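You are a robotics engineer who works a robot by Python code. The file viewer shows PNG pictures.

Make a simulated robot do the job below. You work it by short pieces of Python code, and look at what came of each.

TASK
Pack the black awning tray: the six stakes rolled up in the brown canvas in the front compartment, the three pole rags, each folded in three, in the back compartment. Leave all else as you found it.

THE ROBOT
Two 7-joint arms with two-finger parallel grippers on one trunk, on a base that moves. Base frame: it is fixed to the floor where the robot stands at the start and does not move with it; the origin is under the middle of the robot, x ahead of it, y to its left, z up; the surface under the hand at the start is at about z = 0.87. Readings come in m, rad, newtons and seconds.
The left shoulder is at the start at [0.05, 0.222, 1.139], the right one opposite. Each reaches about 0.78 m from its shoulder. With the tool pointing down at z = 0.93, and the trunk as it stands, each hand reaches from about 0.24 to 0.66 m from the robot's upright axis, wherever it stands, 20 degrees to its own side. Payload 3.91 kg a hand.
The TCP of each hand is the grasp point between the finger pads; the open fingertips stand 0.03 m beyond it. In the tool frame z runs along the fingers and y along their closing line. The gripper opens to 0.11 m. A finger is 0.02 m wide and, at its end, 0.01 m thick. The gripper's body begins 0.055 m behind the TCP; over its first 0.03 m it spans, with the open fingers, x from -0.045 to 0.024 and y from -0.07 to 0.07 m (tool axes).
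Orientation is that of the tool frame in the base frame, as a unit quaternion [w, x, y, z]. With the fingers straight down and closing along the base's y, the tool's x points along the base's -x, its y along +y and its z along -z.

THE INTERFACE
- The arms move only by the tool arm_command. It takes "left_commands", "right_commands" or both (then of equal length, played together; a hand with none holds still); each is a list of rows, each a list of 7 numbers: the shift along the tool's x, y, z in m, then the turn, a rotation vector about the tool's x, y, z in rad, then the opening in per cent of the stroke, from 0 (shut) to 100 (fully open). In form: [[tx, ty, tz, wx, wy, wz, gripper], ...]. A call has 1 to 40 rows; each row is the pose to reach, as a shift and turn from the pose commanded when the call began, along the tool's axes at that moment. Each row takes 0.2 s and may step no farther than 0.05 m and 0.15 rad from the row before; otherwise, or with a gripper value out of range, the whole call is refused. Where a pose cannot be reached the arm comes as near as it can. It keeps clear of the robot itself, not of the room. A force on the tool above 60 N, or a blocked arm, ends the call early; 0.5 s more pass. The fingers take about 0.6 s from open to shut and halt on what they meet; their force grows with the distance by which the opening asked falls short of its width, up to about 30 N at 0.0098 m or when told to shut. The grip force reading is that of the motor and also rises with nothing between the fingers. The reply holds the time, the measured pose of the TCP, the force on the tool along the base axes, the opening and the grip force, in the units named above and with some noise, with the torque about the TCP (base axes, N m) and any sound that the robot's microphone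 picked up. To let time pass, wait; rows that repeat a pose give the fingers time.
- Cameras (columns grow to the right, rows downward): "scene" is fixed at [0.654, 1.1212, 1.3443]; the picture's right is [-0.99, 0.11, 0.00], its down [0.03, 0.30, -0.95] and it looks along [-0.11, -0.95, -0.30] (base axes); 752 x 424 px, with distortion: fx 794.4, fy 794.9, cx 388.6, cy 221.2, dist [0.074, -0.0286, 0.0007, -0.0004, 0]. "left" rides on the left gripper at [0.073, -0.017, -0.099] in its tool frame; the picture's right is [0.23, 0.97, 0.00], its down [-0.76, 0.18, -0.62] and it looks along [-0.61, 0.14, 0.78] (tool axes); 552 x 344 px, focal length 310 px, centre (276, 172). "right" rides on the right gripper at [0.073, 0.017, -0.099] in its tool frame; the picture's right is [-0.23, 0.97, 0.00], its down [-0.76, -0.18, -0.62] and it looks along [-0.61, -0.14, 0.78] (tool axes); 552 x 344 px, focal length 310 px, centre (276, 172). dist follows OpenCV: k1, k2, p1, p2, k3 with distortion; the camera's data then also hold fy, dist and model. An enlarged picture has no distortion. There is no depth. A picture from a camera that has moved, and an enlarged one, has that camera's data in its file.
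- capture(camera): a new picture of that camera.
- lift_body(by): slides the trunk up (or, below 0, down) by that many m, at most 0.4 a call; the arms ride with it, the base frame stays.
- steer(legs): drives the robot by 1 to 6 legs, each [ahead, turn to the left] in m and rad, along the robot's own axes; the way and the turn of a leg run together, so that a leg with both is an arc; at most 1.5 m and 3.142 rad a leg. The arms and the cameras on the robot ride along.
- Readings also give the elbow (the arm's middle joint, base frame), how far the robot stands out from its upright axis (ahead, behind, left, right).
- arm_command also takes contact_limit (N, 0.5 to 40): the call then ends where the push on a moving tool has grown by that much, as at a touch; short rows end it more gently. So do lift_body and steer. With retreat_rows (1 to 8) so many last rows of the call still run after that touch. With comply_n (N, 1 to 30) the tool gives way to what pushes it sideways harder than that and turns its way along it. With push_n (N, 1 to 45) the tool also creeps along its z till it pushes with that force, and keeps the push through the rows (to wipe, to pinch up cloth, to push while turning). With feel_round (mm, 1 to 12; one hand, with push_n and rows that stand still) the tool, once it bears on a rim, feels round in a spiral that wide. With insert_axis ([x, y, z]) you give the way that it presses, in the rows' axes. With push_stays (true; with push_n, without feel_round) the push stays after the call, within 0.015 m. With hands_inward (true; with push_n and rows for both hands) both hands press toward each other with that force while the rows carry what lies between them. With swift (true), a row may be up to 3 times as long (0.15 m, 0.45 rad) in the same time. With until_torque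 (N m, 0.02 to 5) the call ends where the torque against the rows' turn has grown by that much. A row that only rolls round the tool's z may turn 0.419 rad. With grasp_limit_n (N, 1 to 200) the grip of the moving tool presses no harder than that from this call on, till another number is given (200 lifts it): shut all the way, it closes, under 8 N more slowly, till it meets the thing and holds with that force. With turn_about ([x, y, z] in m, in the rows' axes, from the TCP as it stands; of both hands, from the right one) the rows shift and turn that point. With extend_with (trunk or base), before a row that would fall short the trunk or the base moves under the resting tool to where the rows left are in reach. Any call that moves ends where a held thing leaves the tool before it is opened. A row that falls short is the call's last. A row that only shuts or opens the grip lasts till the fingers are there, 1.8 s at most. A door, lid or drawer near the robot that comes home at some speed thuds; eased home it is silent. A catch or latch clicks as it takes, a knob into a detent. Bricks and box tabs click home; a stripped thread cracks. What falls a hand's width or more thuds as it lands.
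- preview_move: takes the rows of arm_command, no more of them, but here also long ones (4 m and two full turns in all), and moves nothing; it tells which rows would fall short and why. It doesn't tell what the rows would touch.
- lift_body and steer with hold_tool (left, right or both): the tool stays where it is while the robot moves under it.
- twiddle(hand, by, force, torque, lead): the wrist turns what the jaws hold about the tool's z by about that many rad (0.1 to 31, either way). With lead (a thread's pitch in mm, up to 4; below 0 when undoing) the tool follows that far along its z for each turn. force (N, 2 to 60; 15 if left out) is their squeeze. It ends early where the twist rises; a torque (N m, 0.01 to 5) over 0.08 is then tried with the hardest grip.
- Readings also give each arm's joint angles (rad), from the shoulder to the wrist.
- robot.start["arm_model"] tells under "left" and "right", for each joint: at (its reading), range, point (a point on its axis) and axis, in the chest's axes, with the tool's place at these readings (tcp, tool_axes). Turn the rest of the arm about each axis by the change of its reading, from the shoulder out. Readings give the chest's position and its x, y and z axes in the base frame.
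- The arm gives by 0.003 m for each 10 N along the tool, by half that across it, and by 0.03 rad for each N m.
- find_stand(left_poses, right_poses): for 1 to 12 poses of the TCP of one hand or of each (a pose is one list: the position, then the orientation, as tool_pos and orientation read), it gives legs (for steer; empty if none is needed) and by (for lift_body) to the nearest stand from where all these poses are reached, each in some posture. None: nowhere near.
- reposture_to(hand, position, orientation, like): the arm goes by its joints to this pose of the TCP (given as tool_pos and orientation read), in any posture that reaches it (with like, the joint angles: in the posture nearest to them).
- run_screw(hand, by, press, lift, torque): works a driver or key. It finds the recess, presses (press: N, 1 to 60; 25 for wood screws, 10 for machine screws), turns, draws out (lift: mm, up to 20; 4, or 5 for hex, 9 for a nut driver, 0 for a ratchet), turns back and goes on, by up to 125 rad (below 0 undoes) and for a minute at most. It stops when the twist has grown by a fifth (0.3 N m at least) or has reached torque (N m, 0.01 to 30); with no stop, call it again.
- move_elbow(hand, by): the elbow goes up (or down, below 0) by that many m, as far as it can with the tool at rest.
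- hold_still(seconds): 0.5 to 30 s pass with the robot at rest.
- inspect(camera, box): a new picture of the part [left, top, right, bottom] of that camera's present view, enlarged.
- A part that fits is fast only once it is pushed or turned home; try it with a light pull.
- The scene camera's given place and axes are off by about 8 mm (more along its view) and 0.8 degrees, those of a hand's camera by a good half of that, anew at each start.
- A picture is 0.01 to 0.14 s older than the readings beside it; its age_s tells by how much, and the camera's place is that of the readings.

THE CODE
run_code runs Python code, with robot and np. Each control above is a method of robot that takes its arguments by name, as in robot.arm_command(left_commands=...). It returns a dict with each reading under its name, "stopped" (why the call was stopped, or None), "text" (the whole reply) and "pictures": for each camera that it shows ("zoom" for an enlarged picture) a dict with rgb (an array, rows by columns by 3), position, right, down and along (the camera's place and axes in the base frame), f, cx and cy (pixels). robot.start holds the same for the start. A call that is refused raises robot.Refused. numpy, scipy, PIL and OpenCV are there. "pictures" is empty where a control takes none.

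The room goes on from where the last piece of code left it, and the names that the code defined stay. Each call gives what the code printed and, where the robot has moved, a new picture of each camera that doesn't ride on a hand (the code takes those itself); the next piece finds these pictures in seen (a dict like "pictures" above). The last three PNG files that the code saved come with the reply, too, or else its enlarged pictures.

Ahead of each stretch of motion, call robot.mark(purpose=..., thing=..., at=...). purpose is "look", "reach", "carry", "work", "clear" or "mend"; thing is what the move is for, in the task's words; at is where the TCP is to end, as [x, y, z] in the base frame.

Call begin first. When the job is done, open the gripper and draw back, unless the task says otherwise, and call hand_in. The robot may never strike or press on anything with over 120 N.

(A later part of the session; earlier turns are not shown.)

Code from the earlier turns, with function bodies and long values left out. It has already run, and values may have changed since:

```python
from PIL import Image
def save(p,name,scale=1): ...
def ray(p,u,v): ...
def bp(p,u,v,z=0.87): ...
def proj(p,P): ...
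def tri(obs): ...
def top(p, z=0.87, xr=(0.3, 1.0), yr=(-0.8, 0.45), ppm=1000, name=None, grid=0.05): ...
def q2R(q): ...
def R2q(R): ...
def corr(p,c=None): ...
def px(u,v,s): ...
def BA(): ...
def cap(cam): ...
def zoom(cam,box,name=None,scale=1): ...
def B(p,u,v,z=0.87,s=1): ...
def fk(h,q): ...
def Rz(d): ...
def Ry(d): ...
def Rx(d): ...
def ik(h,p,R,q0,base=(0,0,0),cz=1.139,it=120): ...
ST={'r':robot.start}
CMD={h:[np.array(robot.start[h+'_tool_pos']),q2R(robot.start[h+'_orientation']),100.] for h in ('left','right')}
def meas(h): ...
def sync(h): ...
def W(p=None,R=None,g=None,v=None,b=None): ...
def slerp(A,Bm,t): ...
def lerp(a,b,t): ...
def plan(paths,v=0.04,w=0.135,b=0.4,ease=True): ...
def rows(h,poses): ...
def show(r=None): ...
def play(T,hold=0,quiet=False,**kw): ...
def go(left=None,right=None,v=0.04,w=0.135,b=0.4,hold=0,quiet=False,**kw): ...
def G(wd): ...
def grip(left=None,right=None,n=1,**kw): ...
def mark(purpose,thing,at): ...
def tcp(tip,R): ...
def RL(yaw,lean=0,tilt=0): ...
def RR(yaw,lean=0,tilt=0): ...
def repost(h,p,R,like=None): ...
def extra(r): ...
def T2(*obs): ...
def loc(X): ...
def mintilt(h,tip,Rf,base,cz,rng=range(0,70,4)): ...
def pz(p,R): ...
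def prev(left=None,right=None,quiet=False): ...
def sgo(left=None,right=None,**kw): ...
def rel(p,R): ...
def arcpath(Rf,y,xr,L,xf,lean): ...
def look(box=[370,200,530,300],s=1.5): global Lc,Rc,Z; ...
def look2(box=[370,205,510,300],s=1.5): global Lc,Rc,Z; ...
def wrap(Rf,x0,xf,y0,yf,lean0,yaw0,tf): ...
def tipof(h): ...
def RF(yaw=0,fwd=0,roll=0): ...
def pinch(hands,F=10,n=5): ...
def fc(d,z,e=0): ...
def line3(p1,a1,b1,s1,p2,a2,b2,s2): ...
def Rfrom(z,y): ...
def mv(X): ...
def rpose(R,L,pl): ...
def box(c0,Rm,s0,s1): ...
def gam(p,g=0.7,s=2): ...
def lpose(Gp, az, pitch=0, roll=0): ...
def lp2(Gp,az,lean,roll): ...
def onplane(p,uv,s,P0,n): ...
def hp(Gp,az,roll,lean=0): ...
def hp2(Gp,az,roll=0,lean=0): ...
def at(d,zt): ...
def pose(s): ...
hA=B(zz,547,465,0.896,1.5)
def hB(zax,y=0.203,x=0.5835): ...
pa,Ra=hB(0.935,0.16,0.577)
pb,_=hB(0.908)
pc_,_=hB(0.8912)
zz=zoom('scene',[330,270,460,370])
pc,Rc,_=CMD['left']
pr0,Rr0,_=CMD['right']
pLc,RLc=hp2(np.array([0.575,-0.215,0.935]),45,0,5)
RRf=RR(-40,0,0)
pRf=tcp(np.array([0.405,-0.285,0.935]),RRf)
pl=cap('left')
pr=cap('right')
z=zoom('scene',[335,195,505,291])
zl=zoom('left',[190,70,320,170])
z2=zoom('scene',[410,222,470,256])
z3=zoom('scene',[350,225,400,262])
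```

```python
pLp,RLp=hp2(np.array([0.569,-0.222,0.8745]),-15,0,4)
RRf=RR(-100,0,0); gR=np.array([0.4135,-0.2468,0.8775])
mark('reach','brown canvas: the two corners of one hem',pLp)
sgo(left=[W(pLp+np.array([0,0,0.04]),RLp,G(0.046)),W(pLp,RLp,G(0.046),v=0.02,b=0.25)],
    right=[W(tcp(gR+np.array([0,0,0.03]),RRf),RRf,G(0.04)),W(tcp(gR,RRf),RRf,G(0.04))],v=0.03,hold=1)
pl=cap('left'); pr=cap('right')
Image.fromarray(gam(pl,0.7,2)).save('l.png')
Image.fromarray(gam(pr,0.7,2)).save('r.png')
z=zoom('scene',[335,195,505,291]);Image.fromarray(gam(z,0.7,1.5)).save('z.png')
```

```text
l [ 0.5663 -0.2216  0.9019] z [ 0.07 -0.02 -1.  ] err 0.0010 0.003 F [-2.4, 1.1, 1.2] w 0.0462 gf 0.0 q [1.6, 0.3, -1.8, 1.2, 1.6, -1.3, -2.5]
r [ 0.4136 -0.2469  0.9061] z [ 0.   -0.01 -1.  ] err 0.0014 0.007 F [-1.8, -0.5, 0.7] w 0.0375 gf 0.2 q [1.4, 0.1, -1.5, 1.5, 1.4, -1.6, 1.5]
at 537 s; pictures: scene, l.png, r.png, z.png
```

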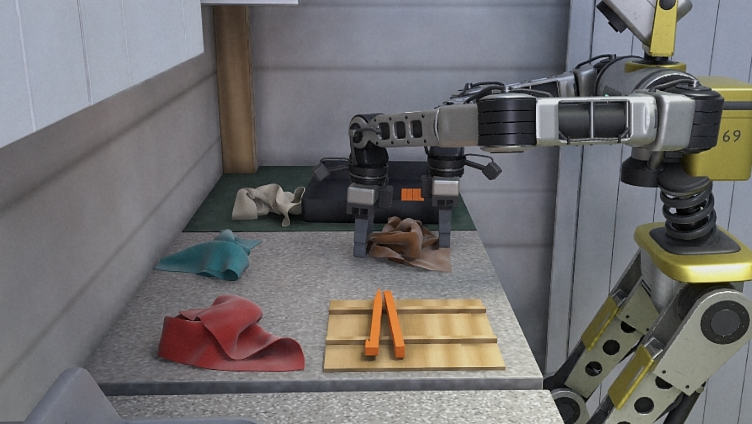

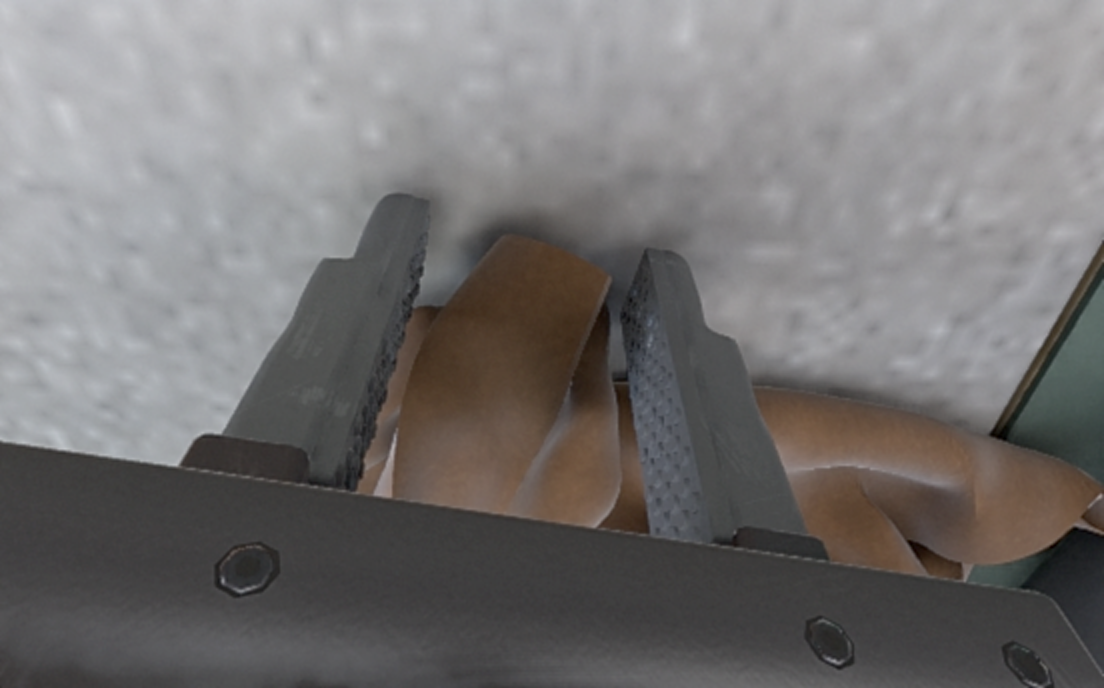

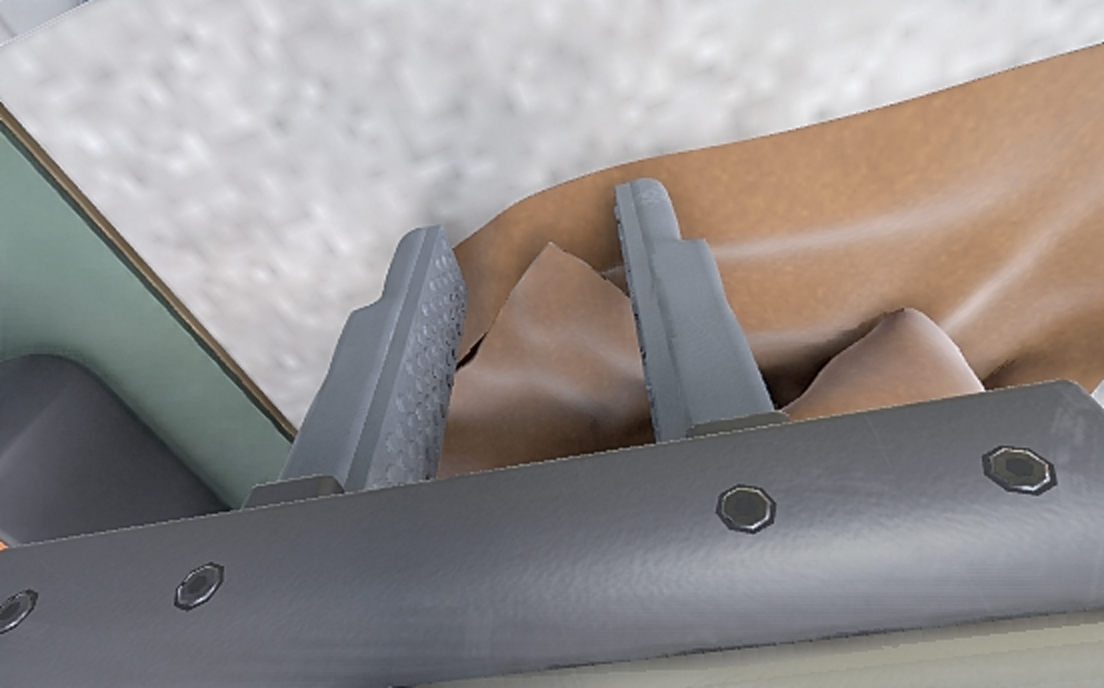

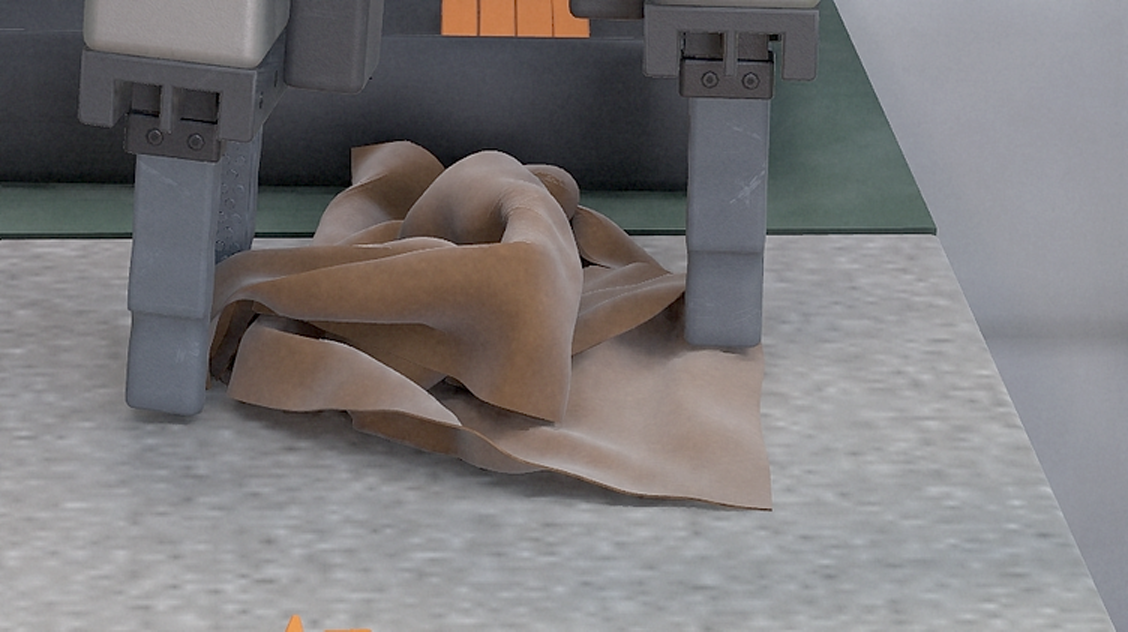

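```python
pr0,Rr0,_=CMD['right']; pl0,Rl0,_=CMD['left']
go(left=[W(pl0,Rl0,G(0.03))],right=[W(pr0+np.array([0.001,0,0.002]),Rr0,G(0.03))],quiet=True)
grip(left=0,right=0,n=1)
RL1=Rz(35)@Rl0; RR1=Rz(35)@Rr0
pL1=tcp(np.array([0.565,-0.17,0.96]),RL1); pR1=tcp(np.array([0.44,-0.285,0.96]),RR1)
mark('carry','brown canvas: lift it by two corners to spread it',pL1)
sgo(left=[W(pl0+np.array([0,0.005,0.03]),Rz(8)@Rl0,0),W(pL1,RL1,0)],right=[W(pr0+np.array([0.003,-0.003,0.03]),Rz(8)@Rr0,0),W(pR1,RR1,0)],v=0.03)
pl=cap('left'); pr=cap('right')
Image.fromarray(gam(pl,0.7,2)).save('l.png')
Image.fromarray(gam(pr,0.7,2)).save('r.png')
z=zoom('scene',[315,175,525,293]);Image.fromarray(gam(z,0.7,1.5)).save('z.png')
```

```text
l [ 0.5663 -0.2216  0.9024] z [ 0.07 -0.02 -1.  ] err 0.0008 0.003 F [-2.4, 1.1, 1.7] w 0.003 gf 8.0 q [1.6, 0.3, -1.8, 1.2, 1.6, -1.3, -2.5]
r [ 0.4145 -0.2469  0.9082] z [ 0.   -0.01 -1.  ] err 0.0013 0.007 F [-2.1, 0.9, 0.5] w 0.0022 gf 3.6 q [1.4, 0.0, -1.5, 1.5, 1.4, -1.6, 1.5]
l [ 0.5626 -0.1707  0.9897] z [ 0.07  0.02 -1.  ] err 0.0005 0.002 F [-0.6, 0.6, -0.1] w 0.003 gf 7.4 q [1.8, 0.5, -1.8, 1.3, 1.7, -1.5, -1.9]
r [ 0.44   -0.2855  0.989 ] z [-0. -0. -1.] err 0.0011 0.002 F [-1.2, 0.2, -0.9] w 0.0022 gf 3.6 q [1.5, 0.1, -1.4, 1.4, 1.5, -1.7, 0.8]
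at 545 s; pictures: scene, l.png, r.png, z.png
```

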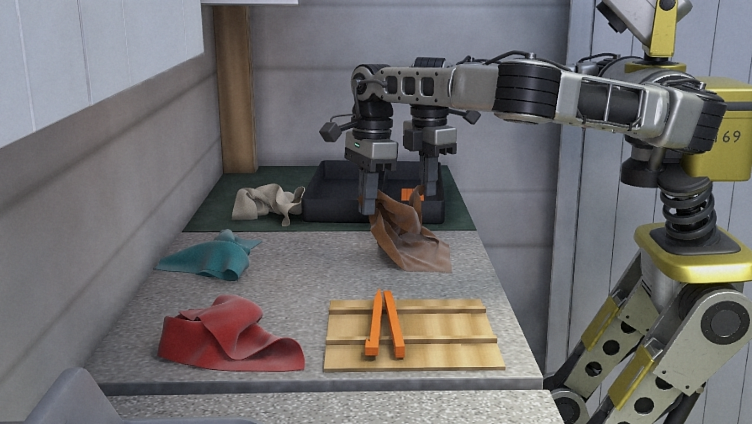

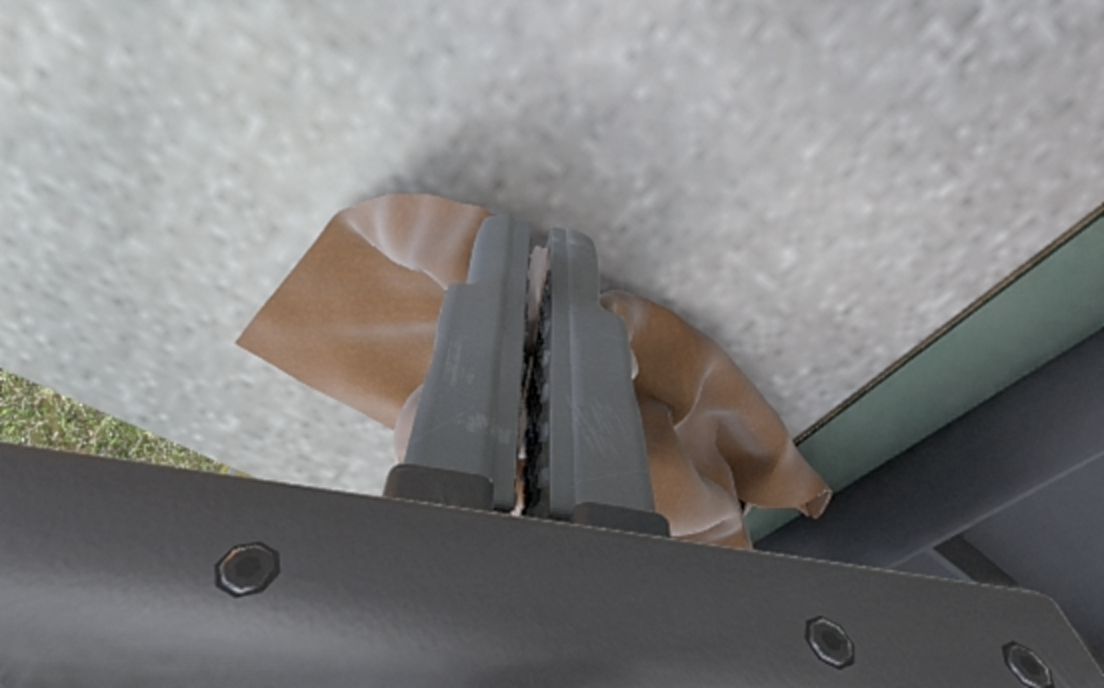

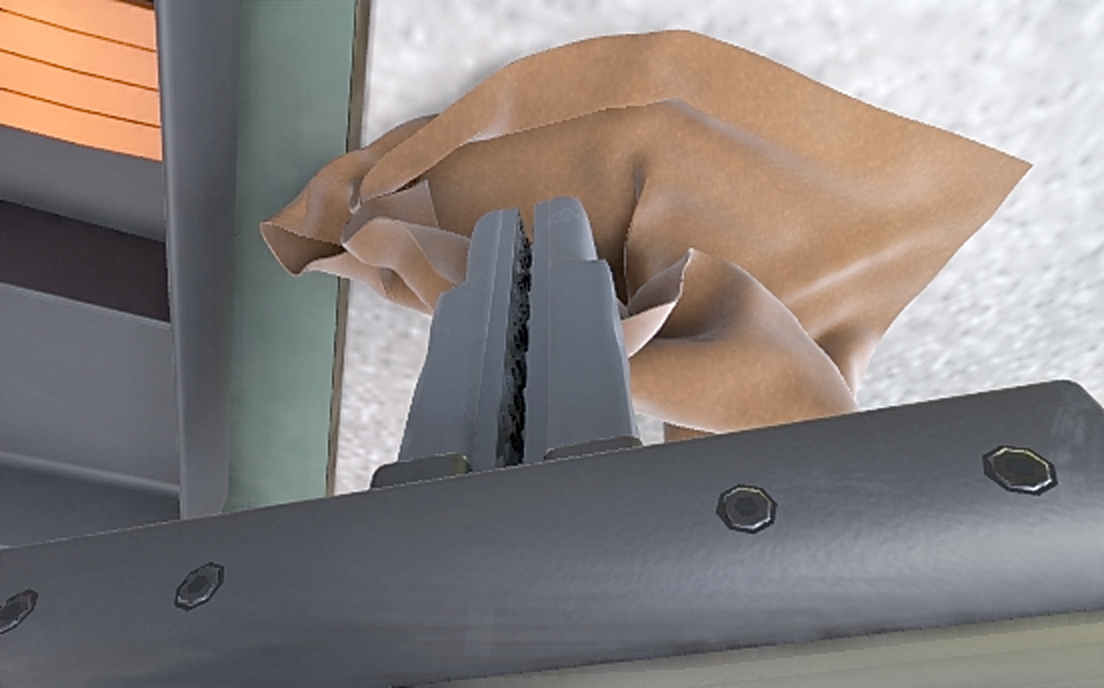

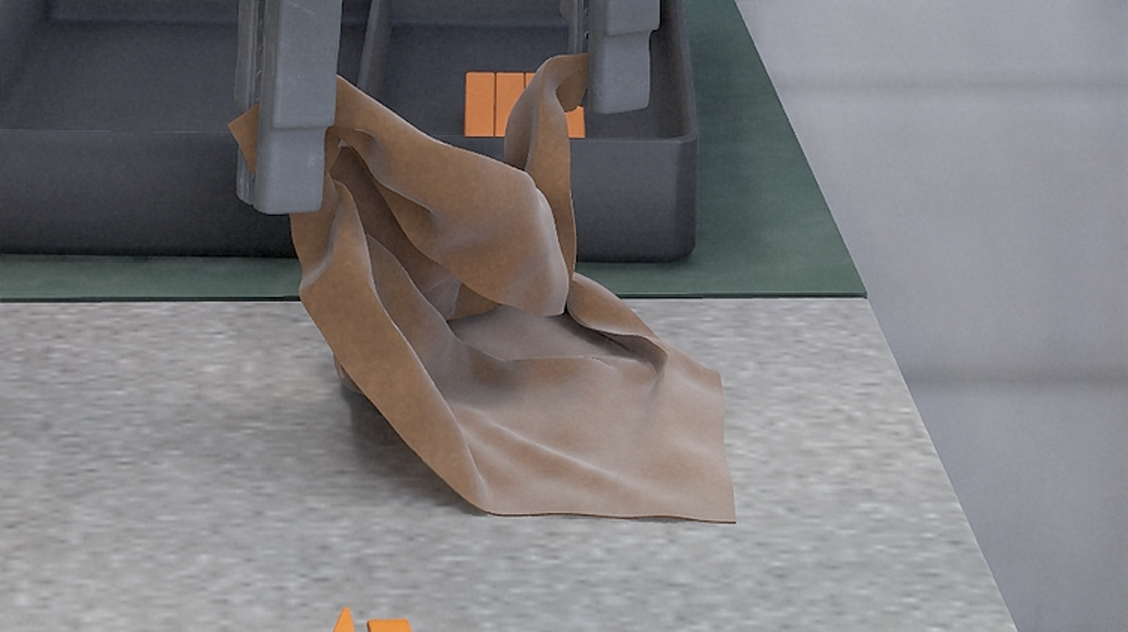

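```python
def pair(cx,cy,z,span,yaw,tl,ll=0):
    e=np.array([-np.sin(np.radians(yaw)),np.cos(np.radians(yaw)),0])
    c=np.array([cx,cy,z]); RLx=RL(yaw,ll,tl); RRx=RR(yaw,ll,tl)
    return W(tcp(c+e*span/2,RLx),RLx,0),W(tcp(c-e*span/2,RRx),RRx,0)
a1=(W(tcp(np.array([0.575,-0.11,1.06]),RL(-35,0,-12)),RL(-35,0,-12),0),W(tcp(np.array([0.50,-0.305,1.06]),RR(-32,0,-15)),RR(-32,0,-15),0))
a2=pair(0.61,-0.185,1.16,0.255,-8,-40)
a3=pair(0.66,-0.185,1.215,0.265,-4,-55)
print(a3[0]['R'][:,2],a3[1]['R'][:,2])
prev([a1[0],a2[0],a3[0]],[a1[1],a2[1],a3[1]])
```

```text
[ 0.81715663 -0.05714116 -0.57357644] [ 0.81715663 -0.05714116 -0.57357644]
every row is in reach
at 545 s; pictures: scene
```

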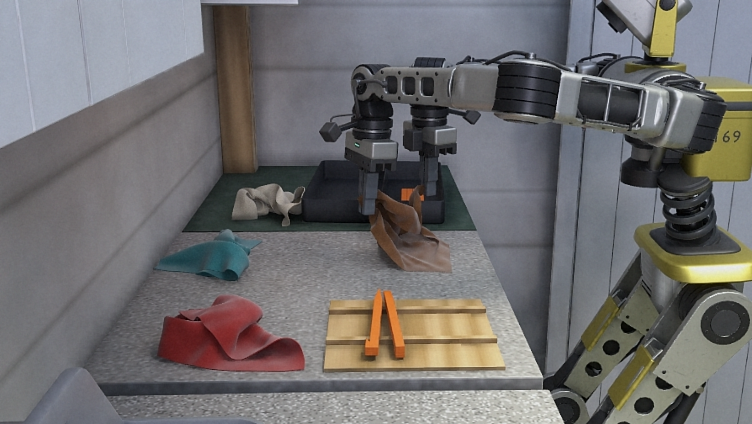

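```python
a2=pair(0.61,-0.185,1.16,0.235,-8,-40)
a3=pair(0.655,-0.185,1.22,0.25,-4,-55)
mark('carry','brown canvas: lift it by two corners to spread it',a3[0]['p'])
go([a1[0],a2[0],a3[0]],[a1[1],a2[1],a3[1]],v=0.035,hold=2)
pl=cap('left'); pr=cap('right')
Image.fromarray(gam(pl,0.7,2)).save('l.png')
Image.fromarray(gam(pr,0.7,2)).save('r.png')
z=zoom('scene',[170,40,520,290]);Image.fromarray(gam(z,0.7,1.5)).save('z.png')
```

```text
l [ 0.6394 -0.0589  1.2374] z [ 0.82 -0.06 -0.58] err 0.0004 0.003 F [-1.9, 2.5, -2.7] w 0.003 gf 8.0 q [2.1, 0.8, -1.7, 1.5, 1.3, -1.2, -0.8]
r [ 0.6214 -0.3077  1.237 ] z [ 0.82 -0.06 -0.57] err 0.0005 0.005 F [0.4, -0.7, 0.2] w 0.0022 gf 3.5 q [2.0, 0.0, -1.5, 1.1, 1.1, -1.3, -0.6]
at 551 s; pictures: scene, l.png, r.png, z.png
```

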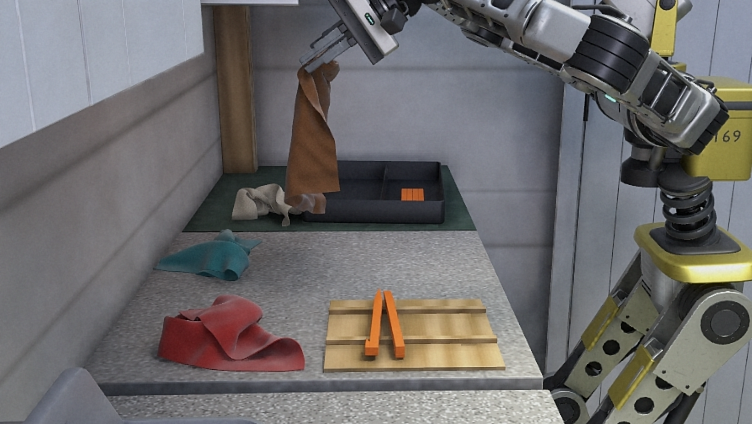

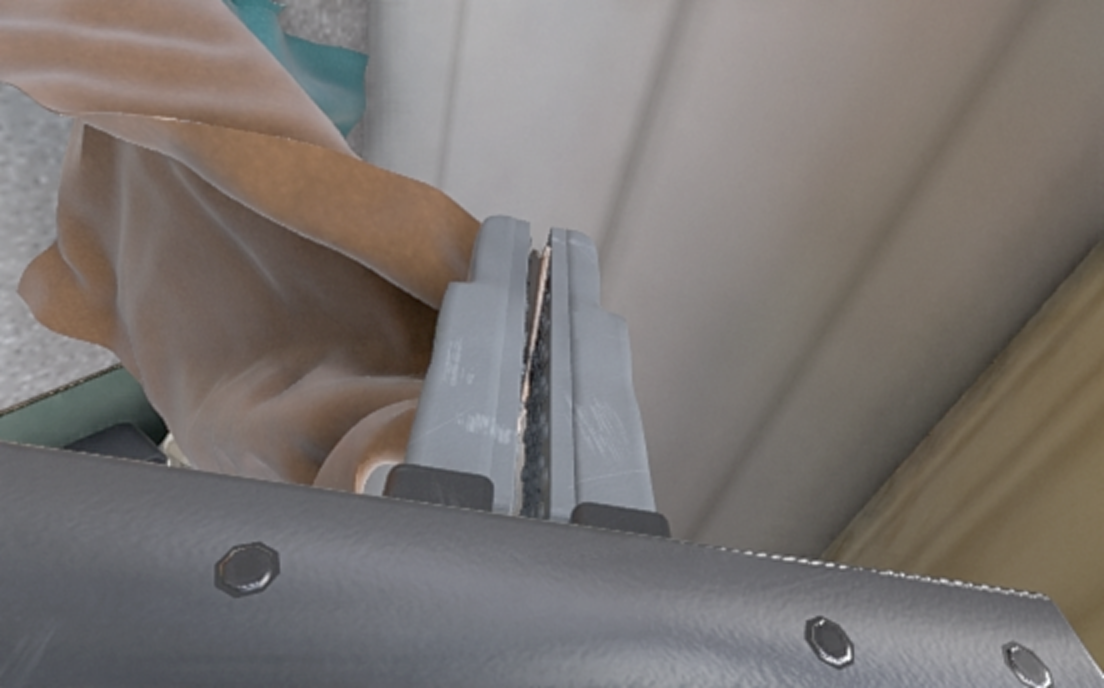

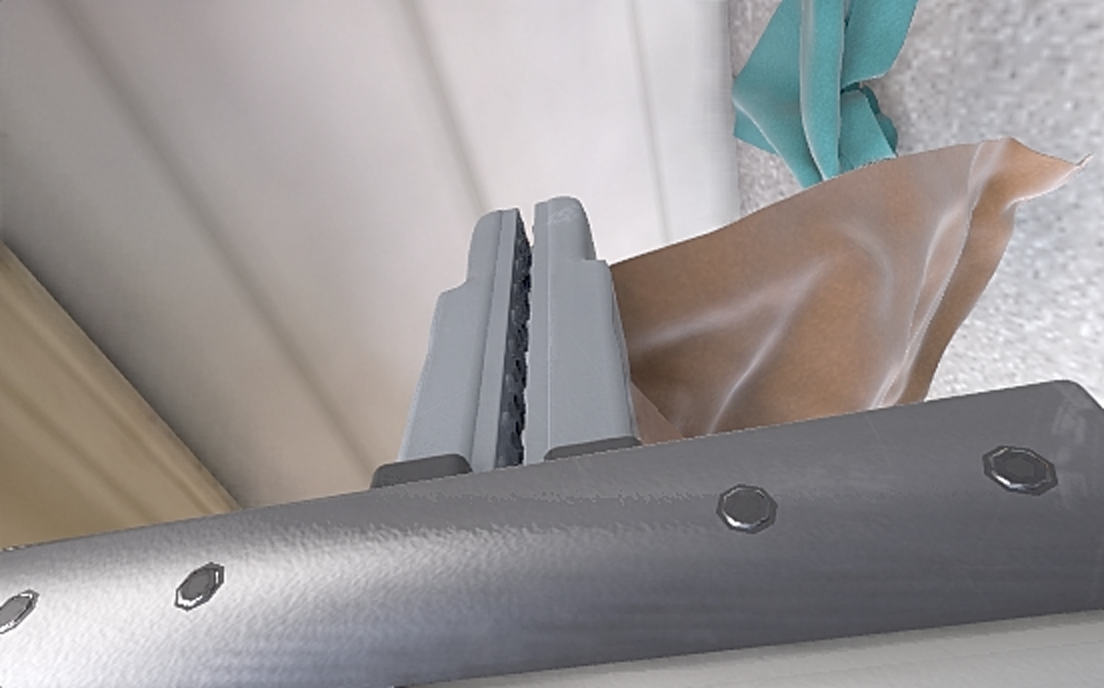

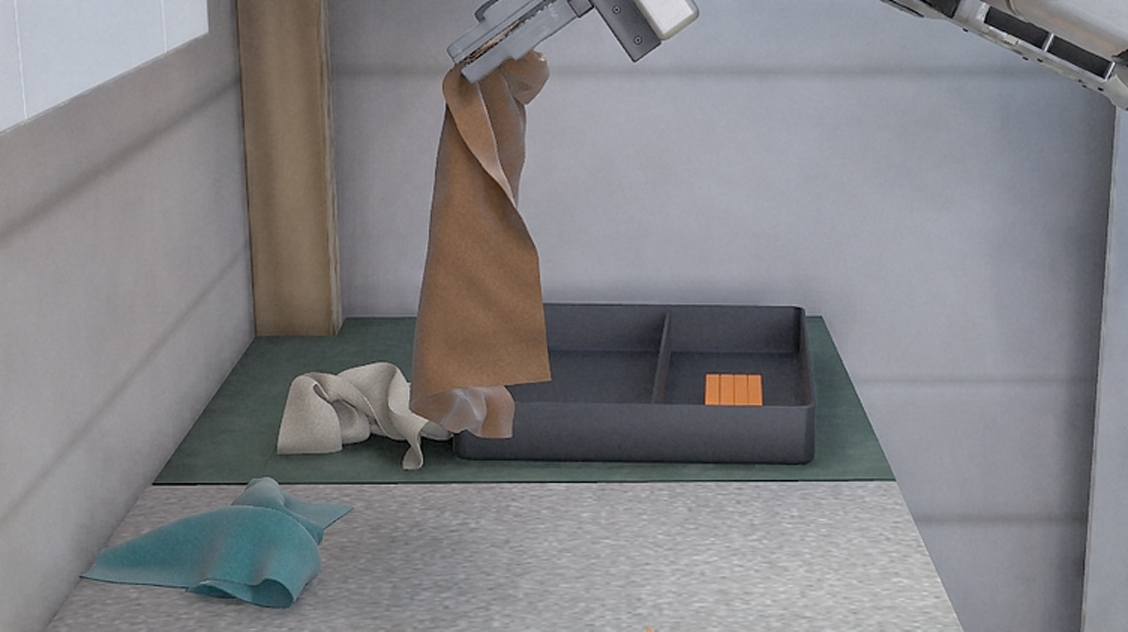

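```python
a4=pair(0.675,-0.183,1.185,0.275,-4,-58)
mark('work','brown canvas: spread it',a4[0]['p'])
sgo([a4[0]],[a4[1]],v=0.012,hold=2)
pl=cap('left'); pr=cap('right')
Image.fromarray(gam(pl,0.7,2)).save('l.png')
Image.fromarray(gam(pr,0.7,2)).save('r.png')
z=zoom('scene',[170,40,520,290]);Image.fromarray(gam(z,0.7,1.5)).save('z.png')
```

```text
l [ 0.6587 -0.044   1.201 ] z [ 0.84 -0.06 -0.53] err 0.0005 0.004 F [-3.5, 0.9, 0.6] w 0.003 gf 8.0 q [2.1, 0.9, -1.7, 1.5, 1.2, -1.0, -0.8]
r [ 0.6395 -0.3182  1.1998] z [ 0.85 -0.07 -0.53] err 0.0012 0.007 F [-1.5, 0.0, 2.8] w 0.0022 gf 3.2 q [1.9, 0.1, -1.5, 1.1, 1.0, -1.3, -0.5]
at 553 s; pictures: scene, l.png, r.png, z.png
```

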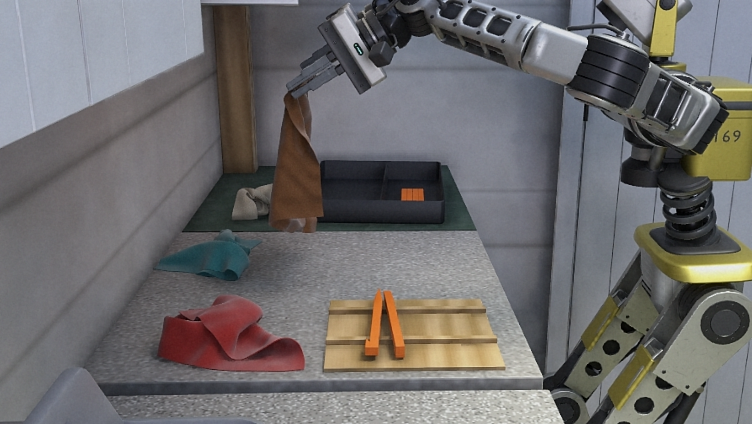

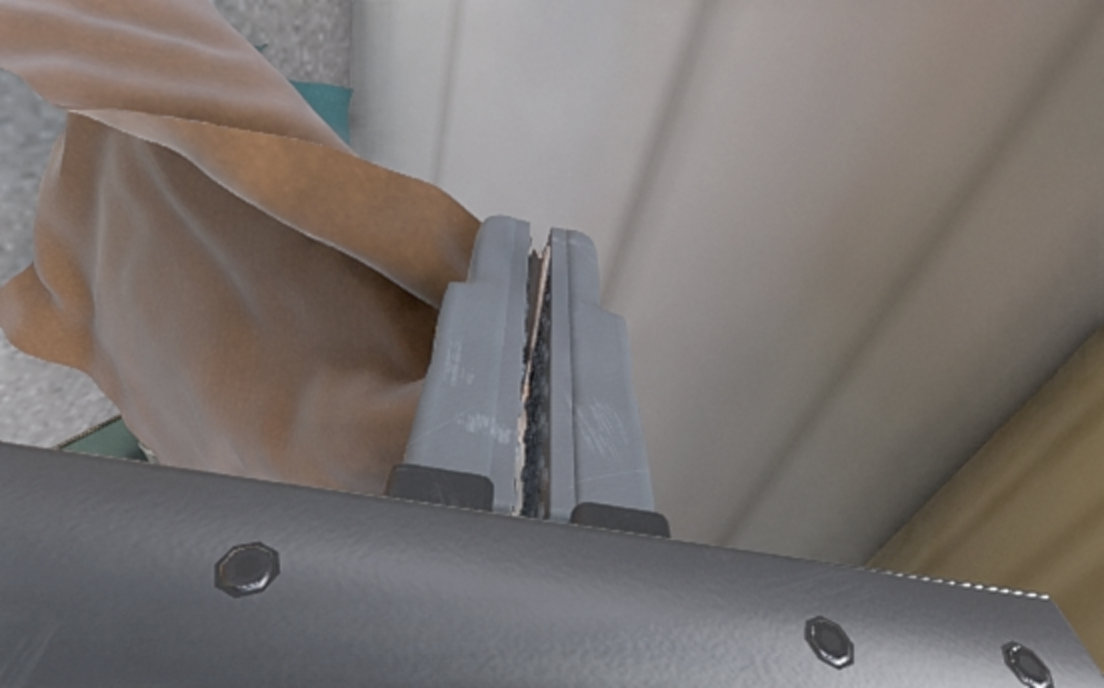

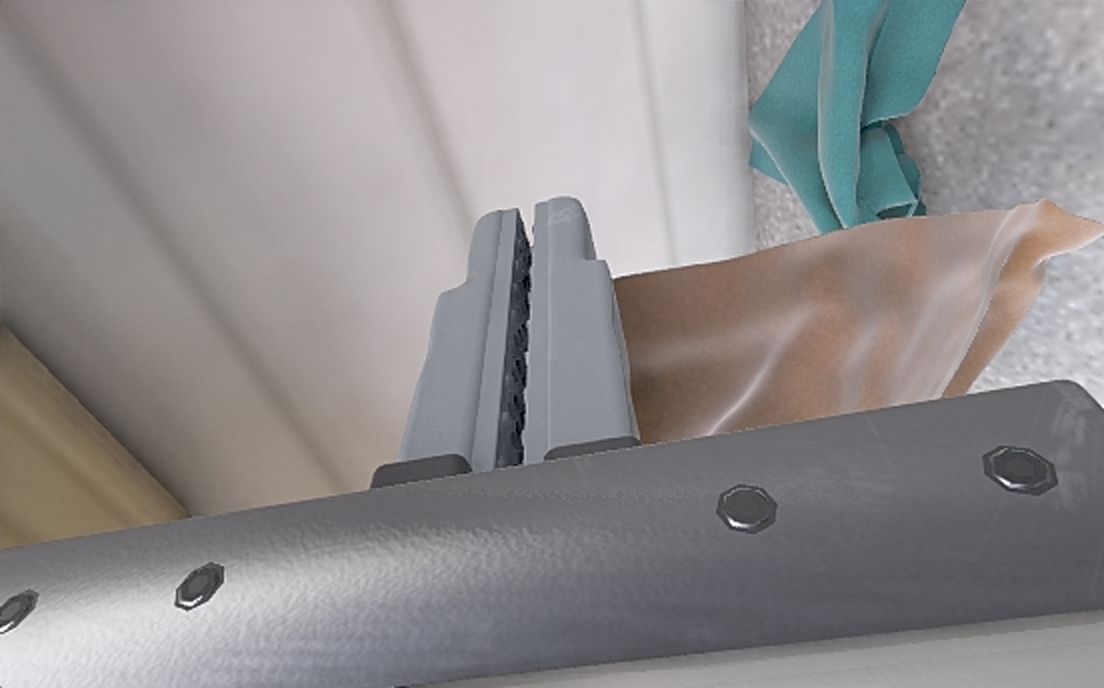

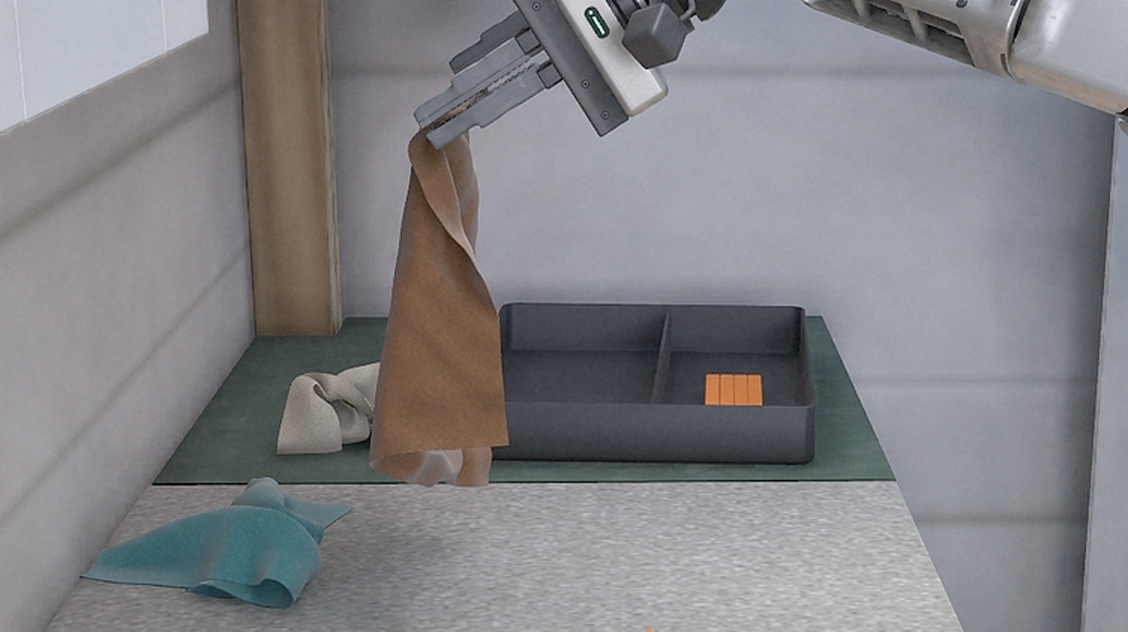

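```python
P_=[pair(0.50,-0.183,1.20,0.275,-4,-42),pair(0.365,-0.178,1.175,0.275,-4,-25),pair(0.44,-0.180,1.085,0.275,-4,-22),pair(0.56,-0.183,0.97,0.275,-4,-24),pair(0.64,-0.185,0.905,0.275,-4,-30),pair(0.672,-0.187,0.885,0.275,-4,-34)]
prev([a for a,b in P_],[b for a,b in P_])
```

```text
right hand would fall short: row 2 (row 2: the arm would meet the robot's body; short by 0.018 m and 0.035 rad; another posture of the arm reaches the last pose; with extend_with the robot looks for a place from which the rows are in reach)
at 553 s; pictures: scene
```

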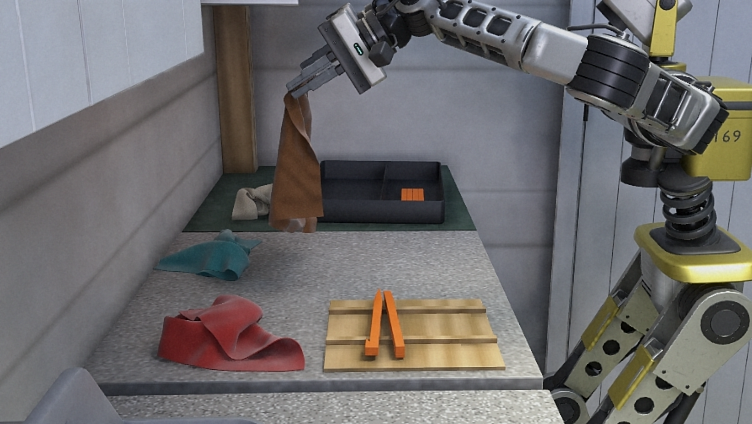

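```python
P_=[pair(0.52,-0.183,1.195,0.275,-4,-42),pair(0.40,-0.178,1.16,0.275,-4,-23),pair(0.42,-0.179,1.10,0.275,-4,-20),pair(0.545,-0.183,0.975,0.275,-4,-24),pair(0.63,-0.185,0.908,0.275,-4,-30),pair(0.668,-0.187,0.888,0.275,-4,-34)]
mark('work','brown canvas: spread it on the counter',P_[-1][0]['p'])
sgo([a for a,b in P_],[b for a,b in P_],v=0.025,hold=1)
print(ST['r']['right_elbow'] if 'right_elbow' in ST['r'] else list(ST['r'].keys()))
pl=cap('left'); pr=cap('right')
Image.fromarray(gam(pl,0.7,2)).save('l.png')
Image.fromarray(gam(pr,0.7,2)).save('r.png')
z=zoom('scene',[260,190,520,336]);Image.fromarray(gam(z,0.7,1.5)).save('z.png')
```

```text
l [ 0.6607 -0.0486  0.9124] z [ 0.56 -0.04 -0.83] err 0.0005 0.002 F [-1.8, -0.4, 0.3] w 0.003 gf 8.1 q [1.7, 0.8, -1.9, 1.3, 1.3, -0.8, -0.7]
r [ 0.6414 -0.3234  0.912 ] z [ 0.56 -0.04 -0.83] err 0.0010 0.006 F [-1.6, -1.0, 1.4] w 0.0022 gf 3.6 q [1.5, -0.0, -1.7, 0.9, 1.1, -1.1, -0.5]
[0.32, -0.502, 1.116]
at 559 s; pictures: scene, l.png, r.png, z.png
```

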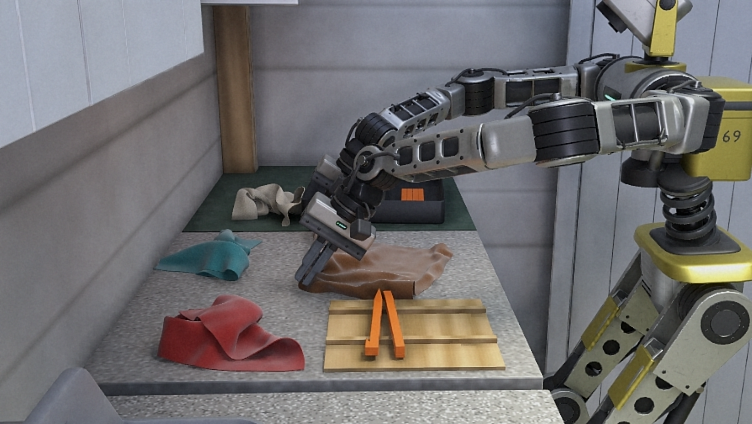

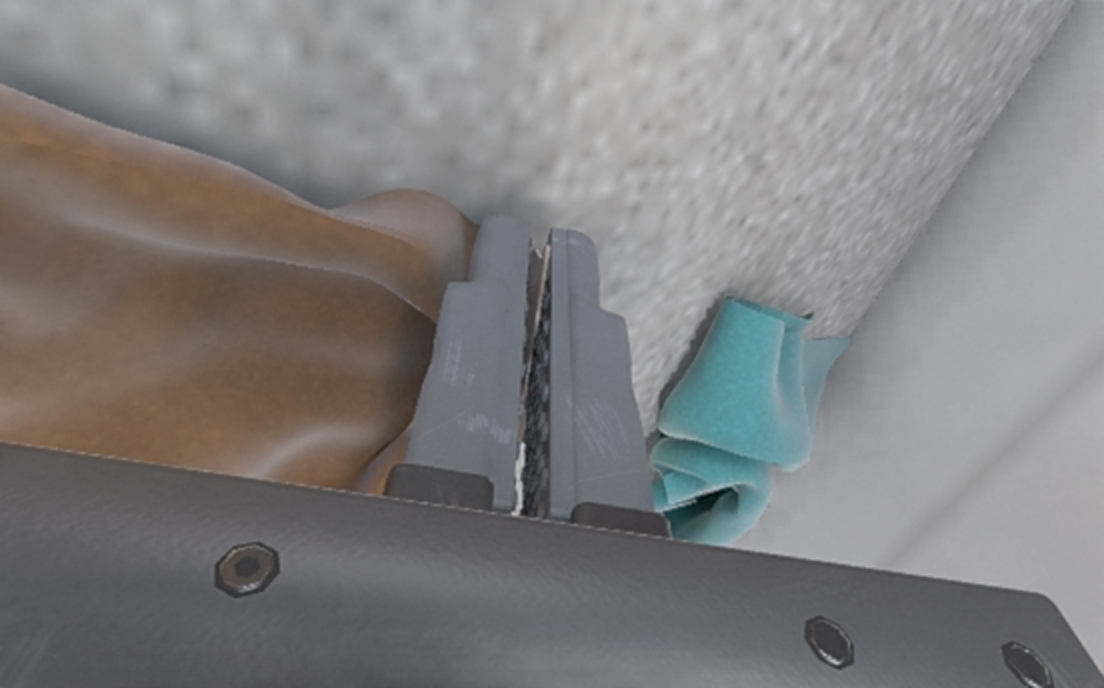

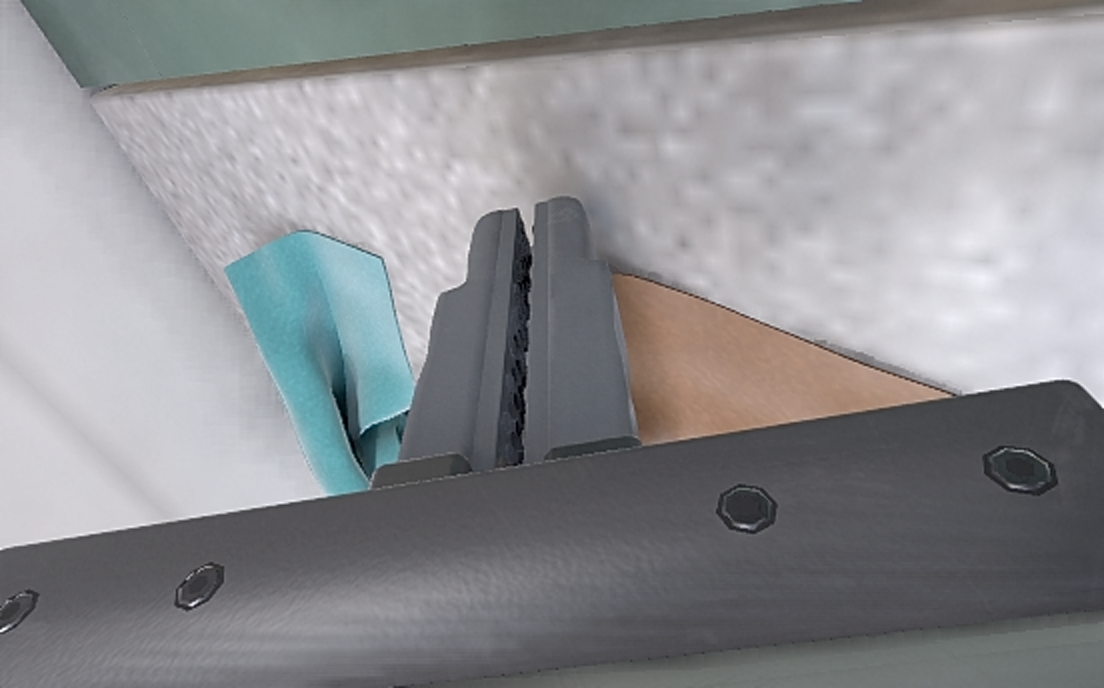

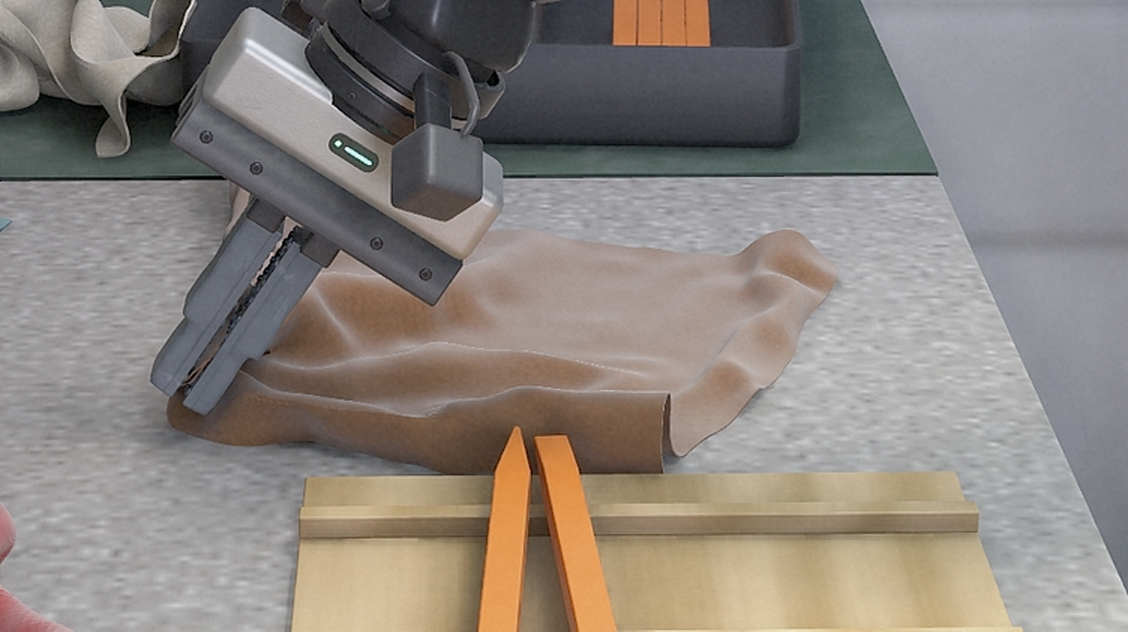

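```python
z=zoom('scene',[280,225,480,315])
t_=top(corr(z),0.872,(0.33,0.73),(-0.40,0.06),2000,'t.png',0.05)
z2=zoom('scene',[385,232,465,305]);Image.fromarray(gam(z2,0.7,1.5)).save('z2.png')
```

```text
at 559 s; pictures: t.png, z2.png
```

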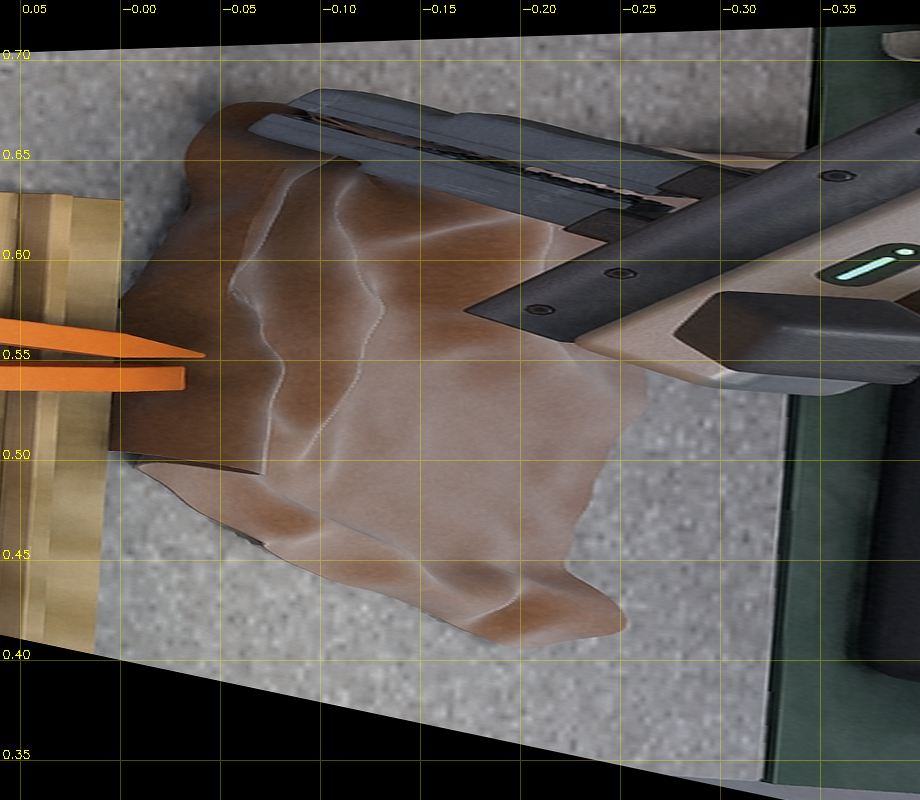

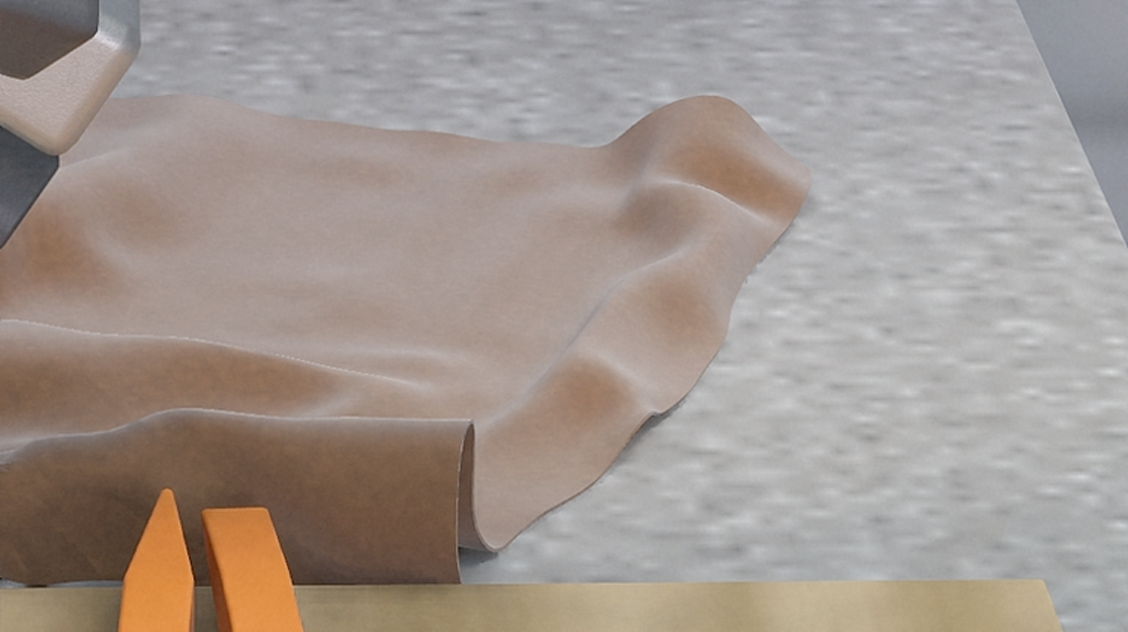

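```python
pl0,Rl0,_=CMD['left']; pr0,Rr0,_=CMD['right']
d=np.array([0.0,-0.032,0.0])
RLa=RL(-4,0,-15); pLa=tcp(np.array([0.60,-0.07,0.97]),RLa)
mark('work','brown canvas: spread it on the counter',pLa)
sgo(left=[W(pl0+d+np.array([0,0,0.002]),Rl0,0),W(pl0+d+np.array([0,0,0.002]),Rl0,G(0.02)),W(pl0+d+np.array([-0.012,0.006,0.04]),Rl0,G(0.025)),W(pLa,RLa,G(0.03))],
    right=[W(pr0+d+np.array([0,0,0.012]),Rr0,0),W(None,None,0),W(None,None,0),W(None,None,0)],v=0.025,b=0.2)
pl=cap('left')
Image.fromarray(gam(pl,0.7,2)).save('l.png')
z=zoom('scene',[280,215,480,327]);Image.fromarray(gam(z,0.7,1.5)).save('z.png')
t_=top(corr(z),0.872,(0.33,0.73),(-0.40,0.06),2000,'t.png',0.05)
```

```text
l [ 0.5917 -0.0697  0.9987] z [ 0.26 -0.02 -0.96] err 0.0007 0.007 F [0.1, 1.6, -0.7] w 0.0305 gf 0.1 q [1.9, 0.8, -1.9, 1.4, 1.6, -1.3, -0.9]
r [ 0.6418 -0.3554  0.9238] z [ 0.56 -0.04 -0.83] err 0.0012 0.006 F [0.5, -1.0, 1.0] w 0.0022 gf 3.9 q [1.5, 0.1, -1.7, 1.0, 1.1, -1.1, -0.6]
at 562 s; pictures: scene, l.png, z.png, t.png
```

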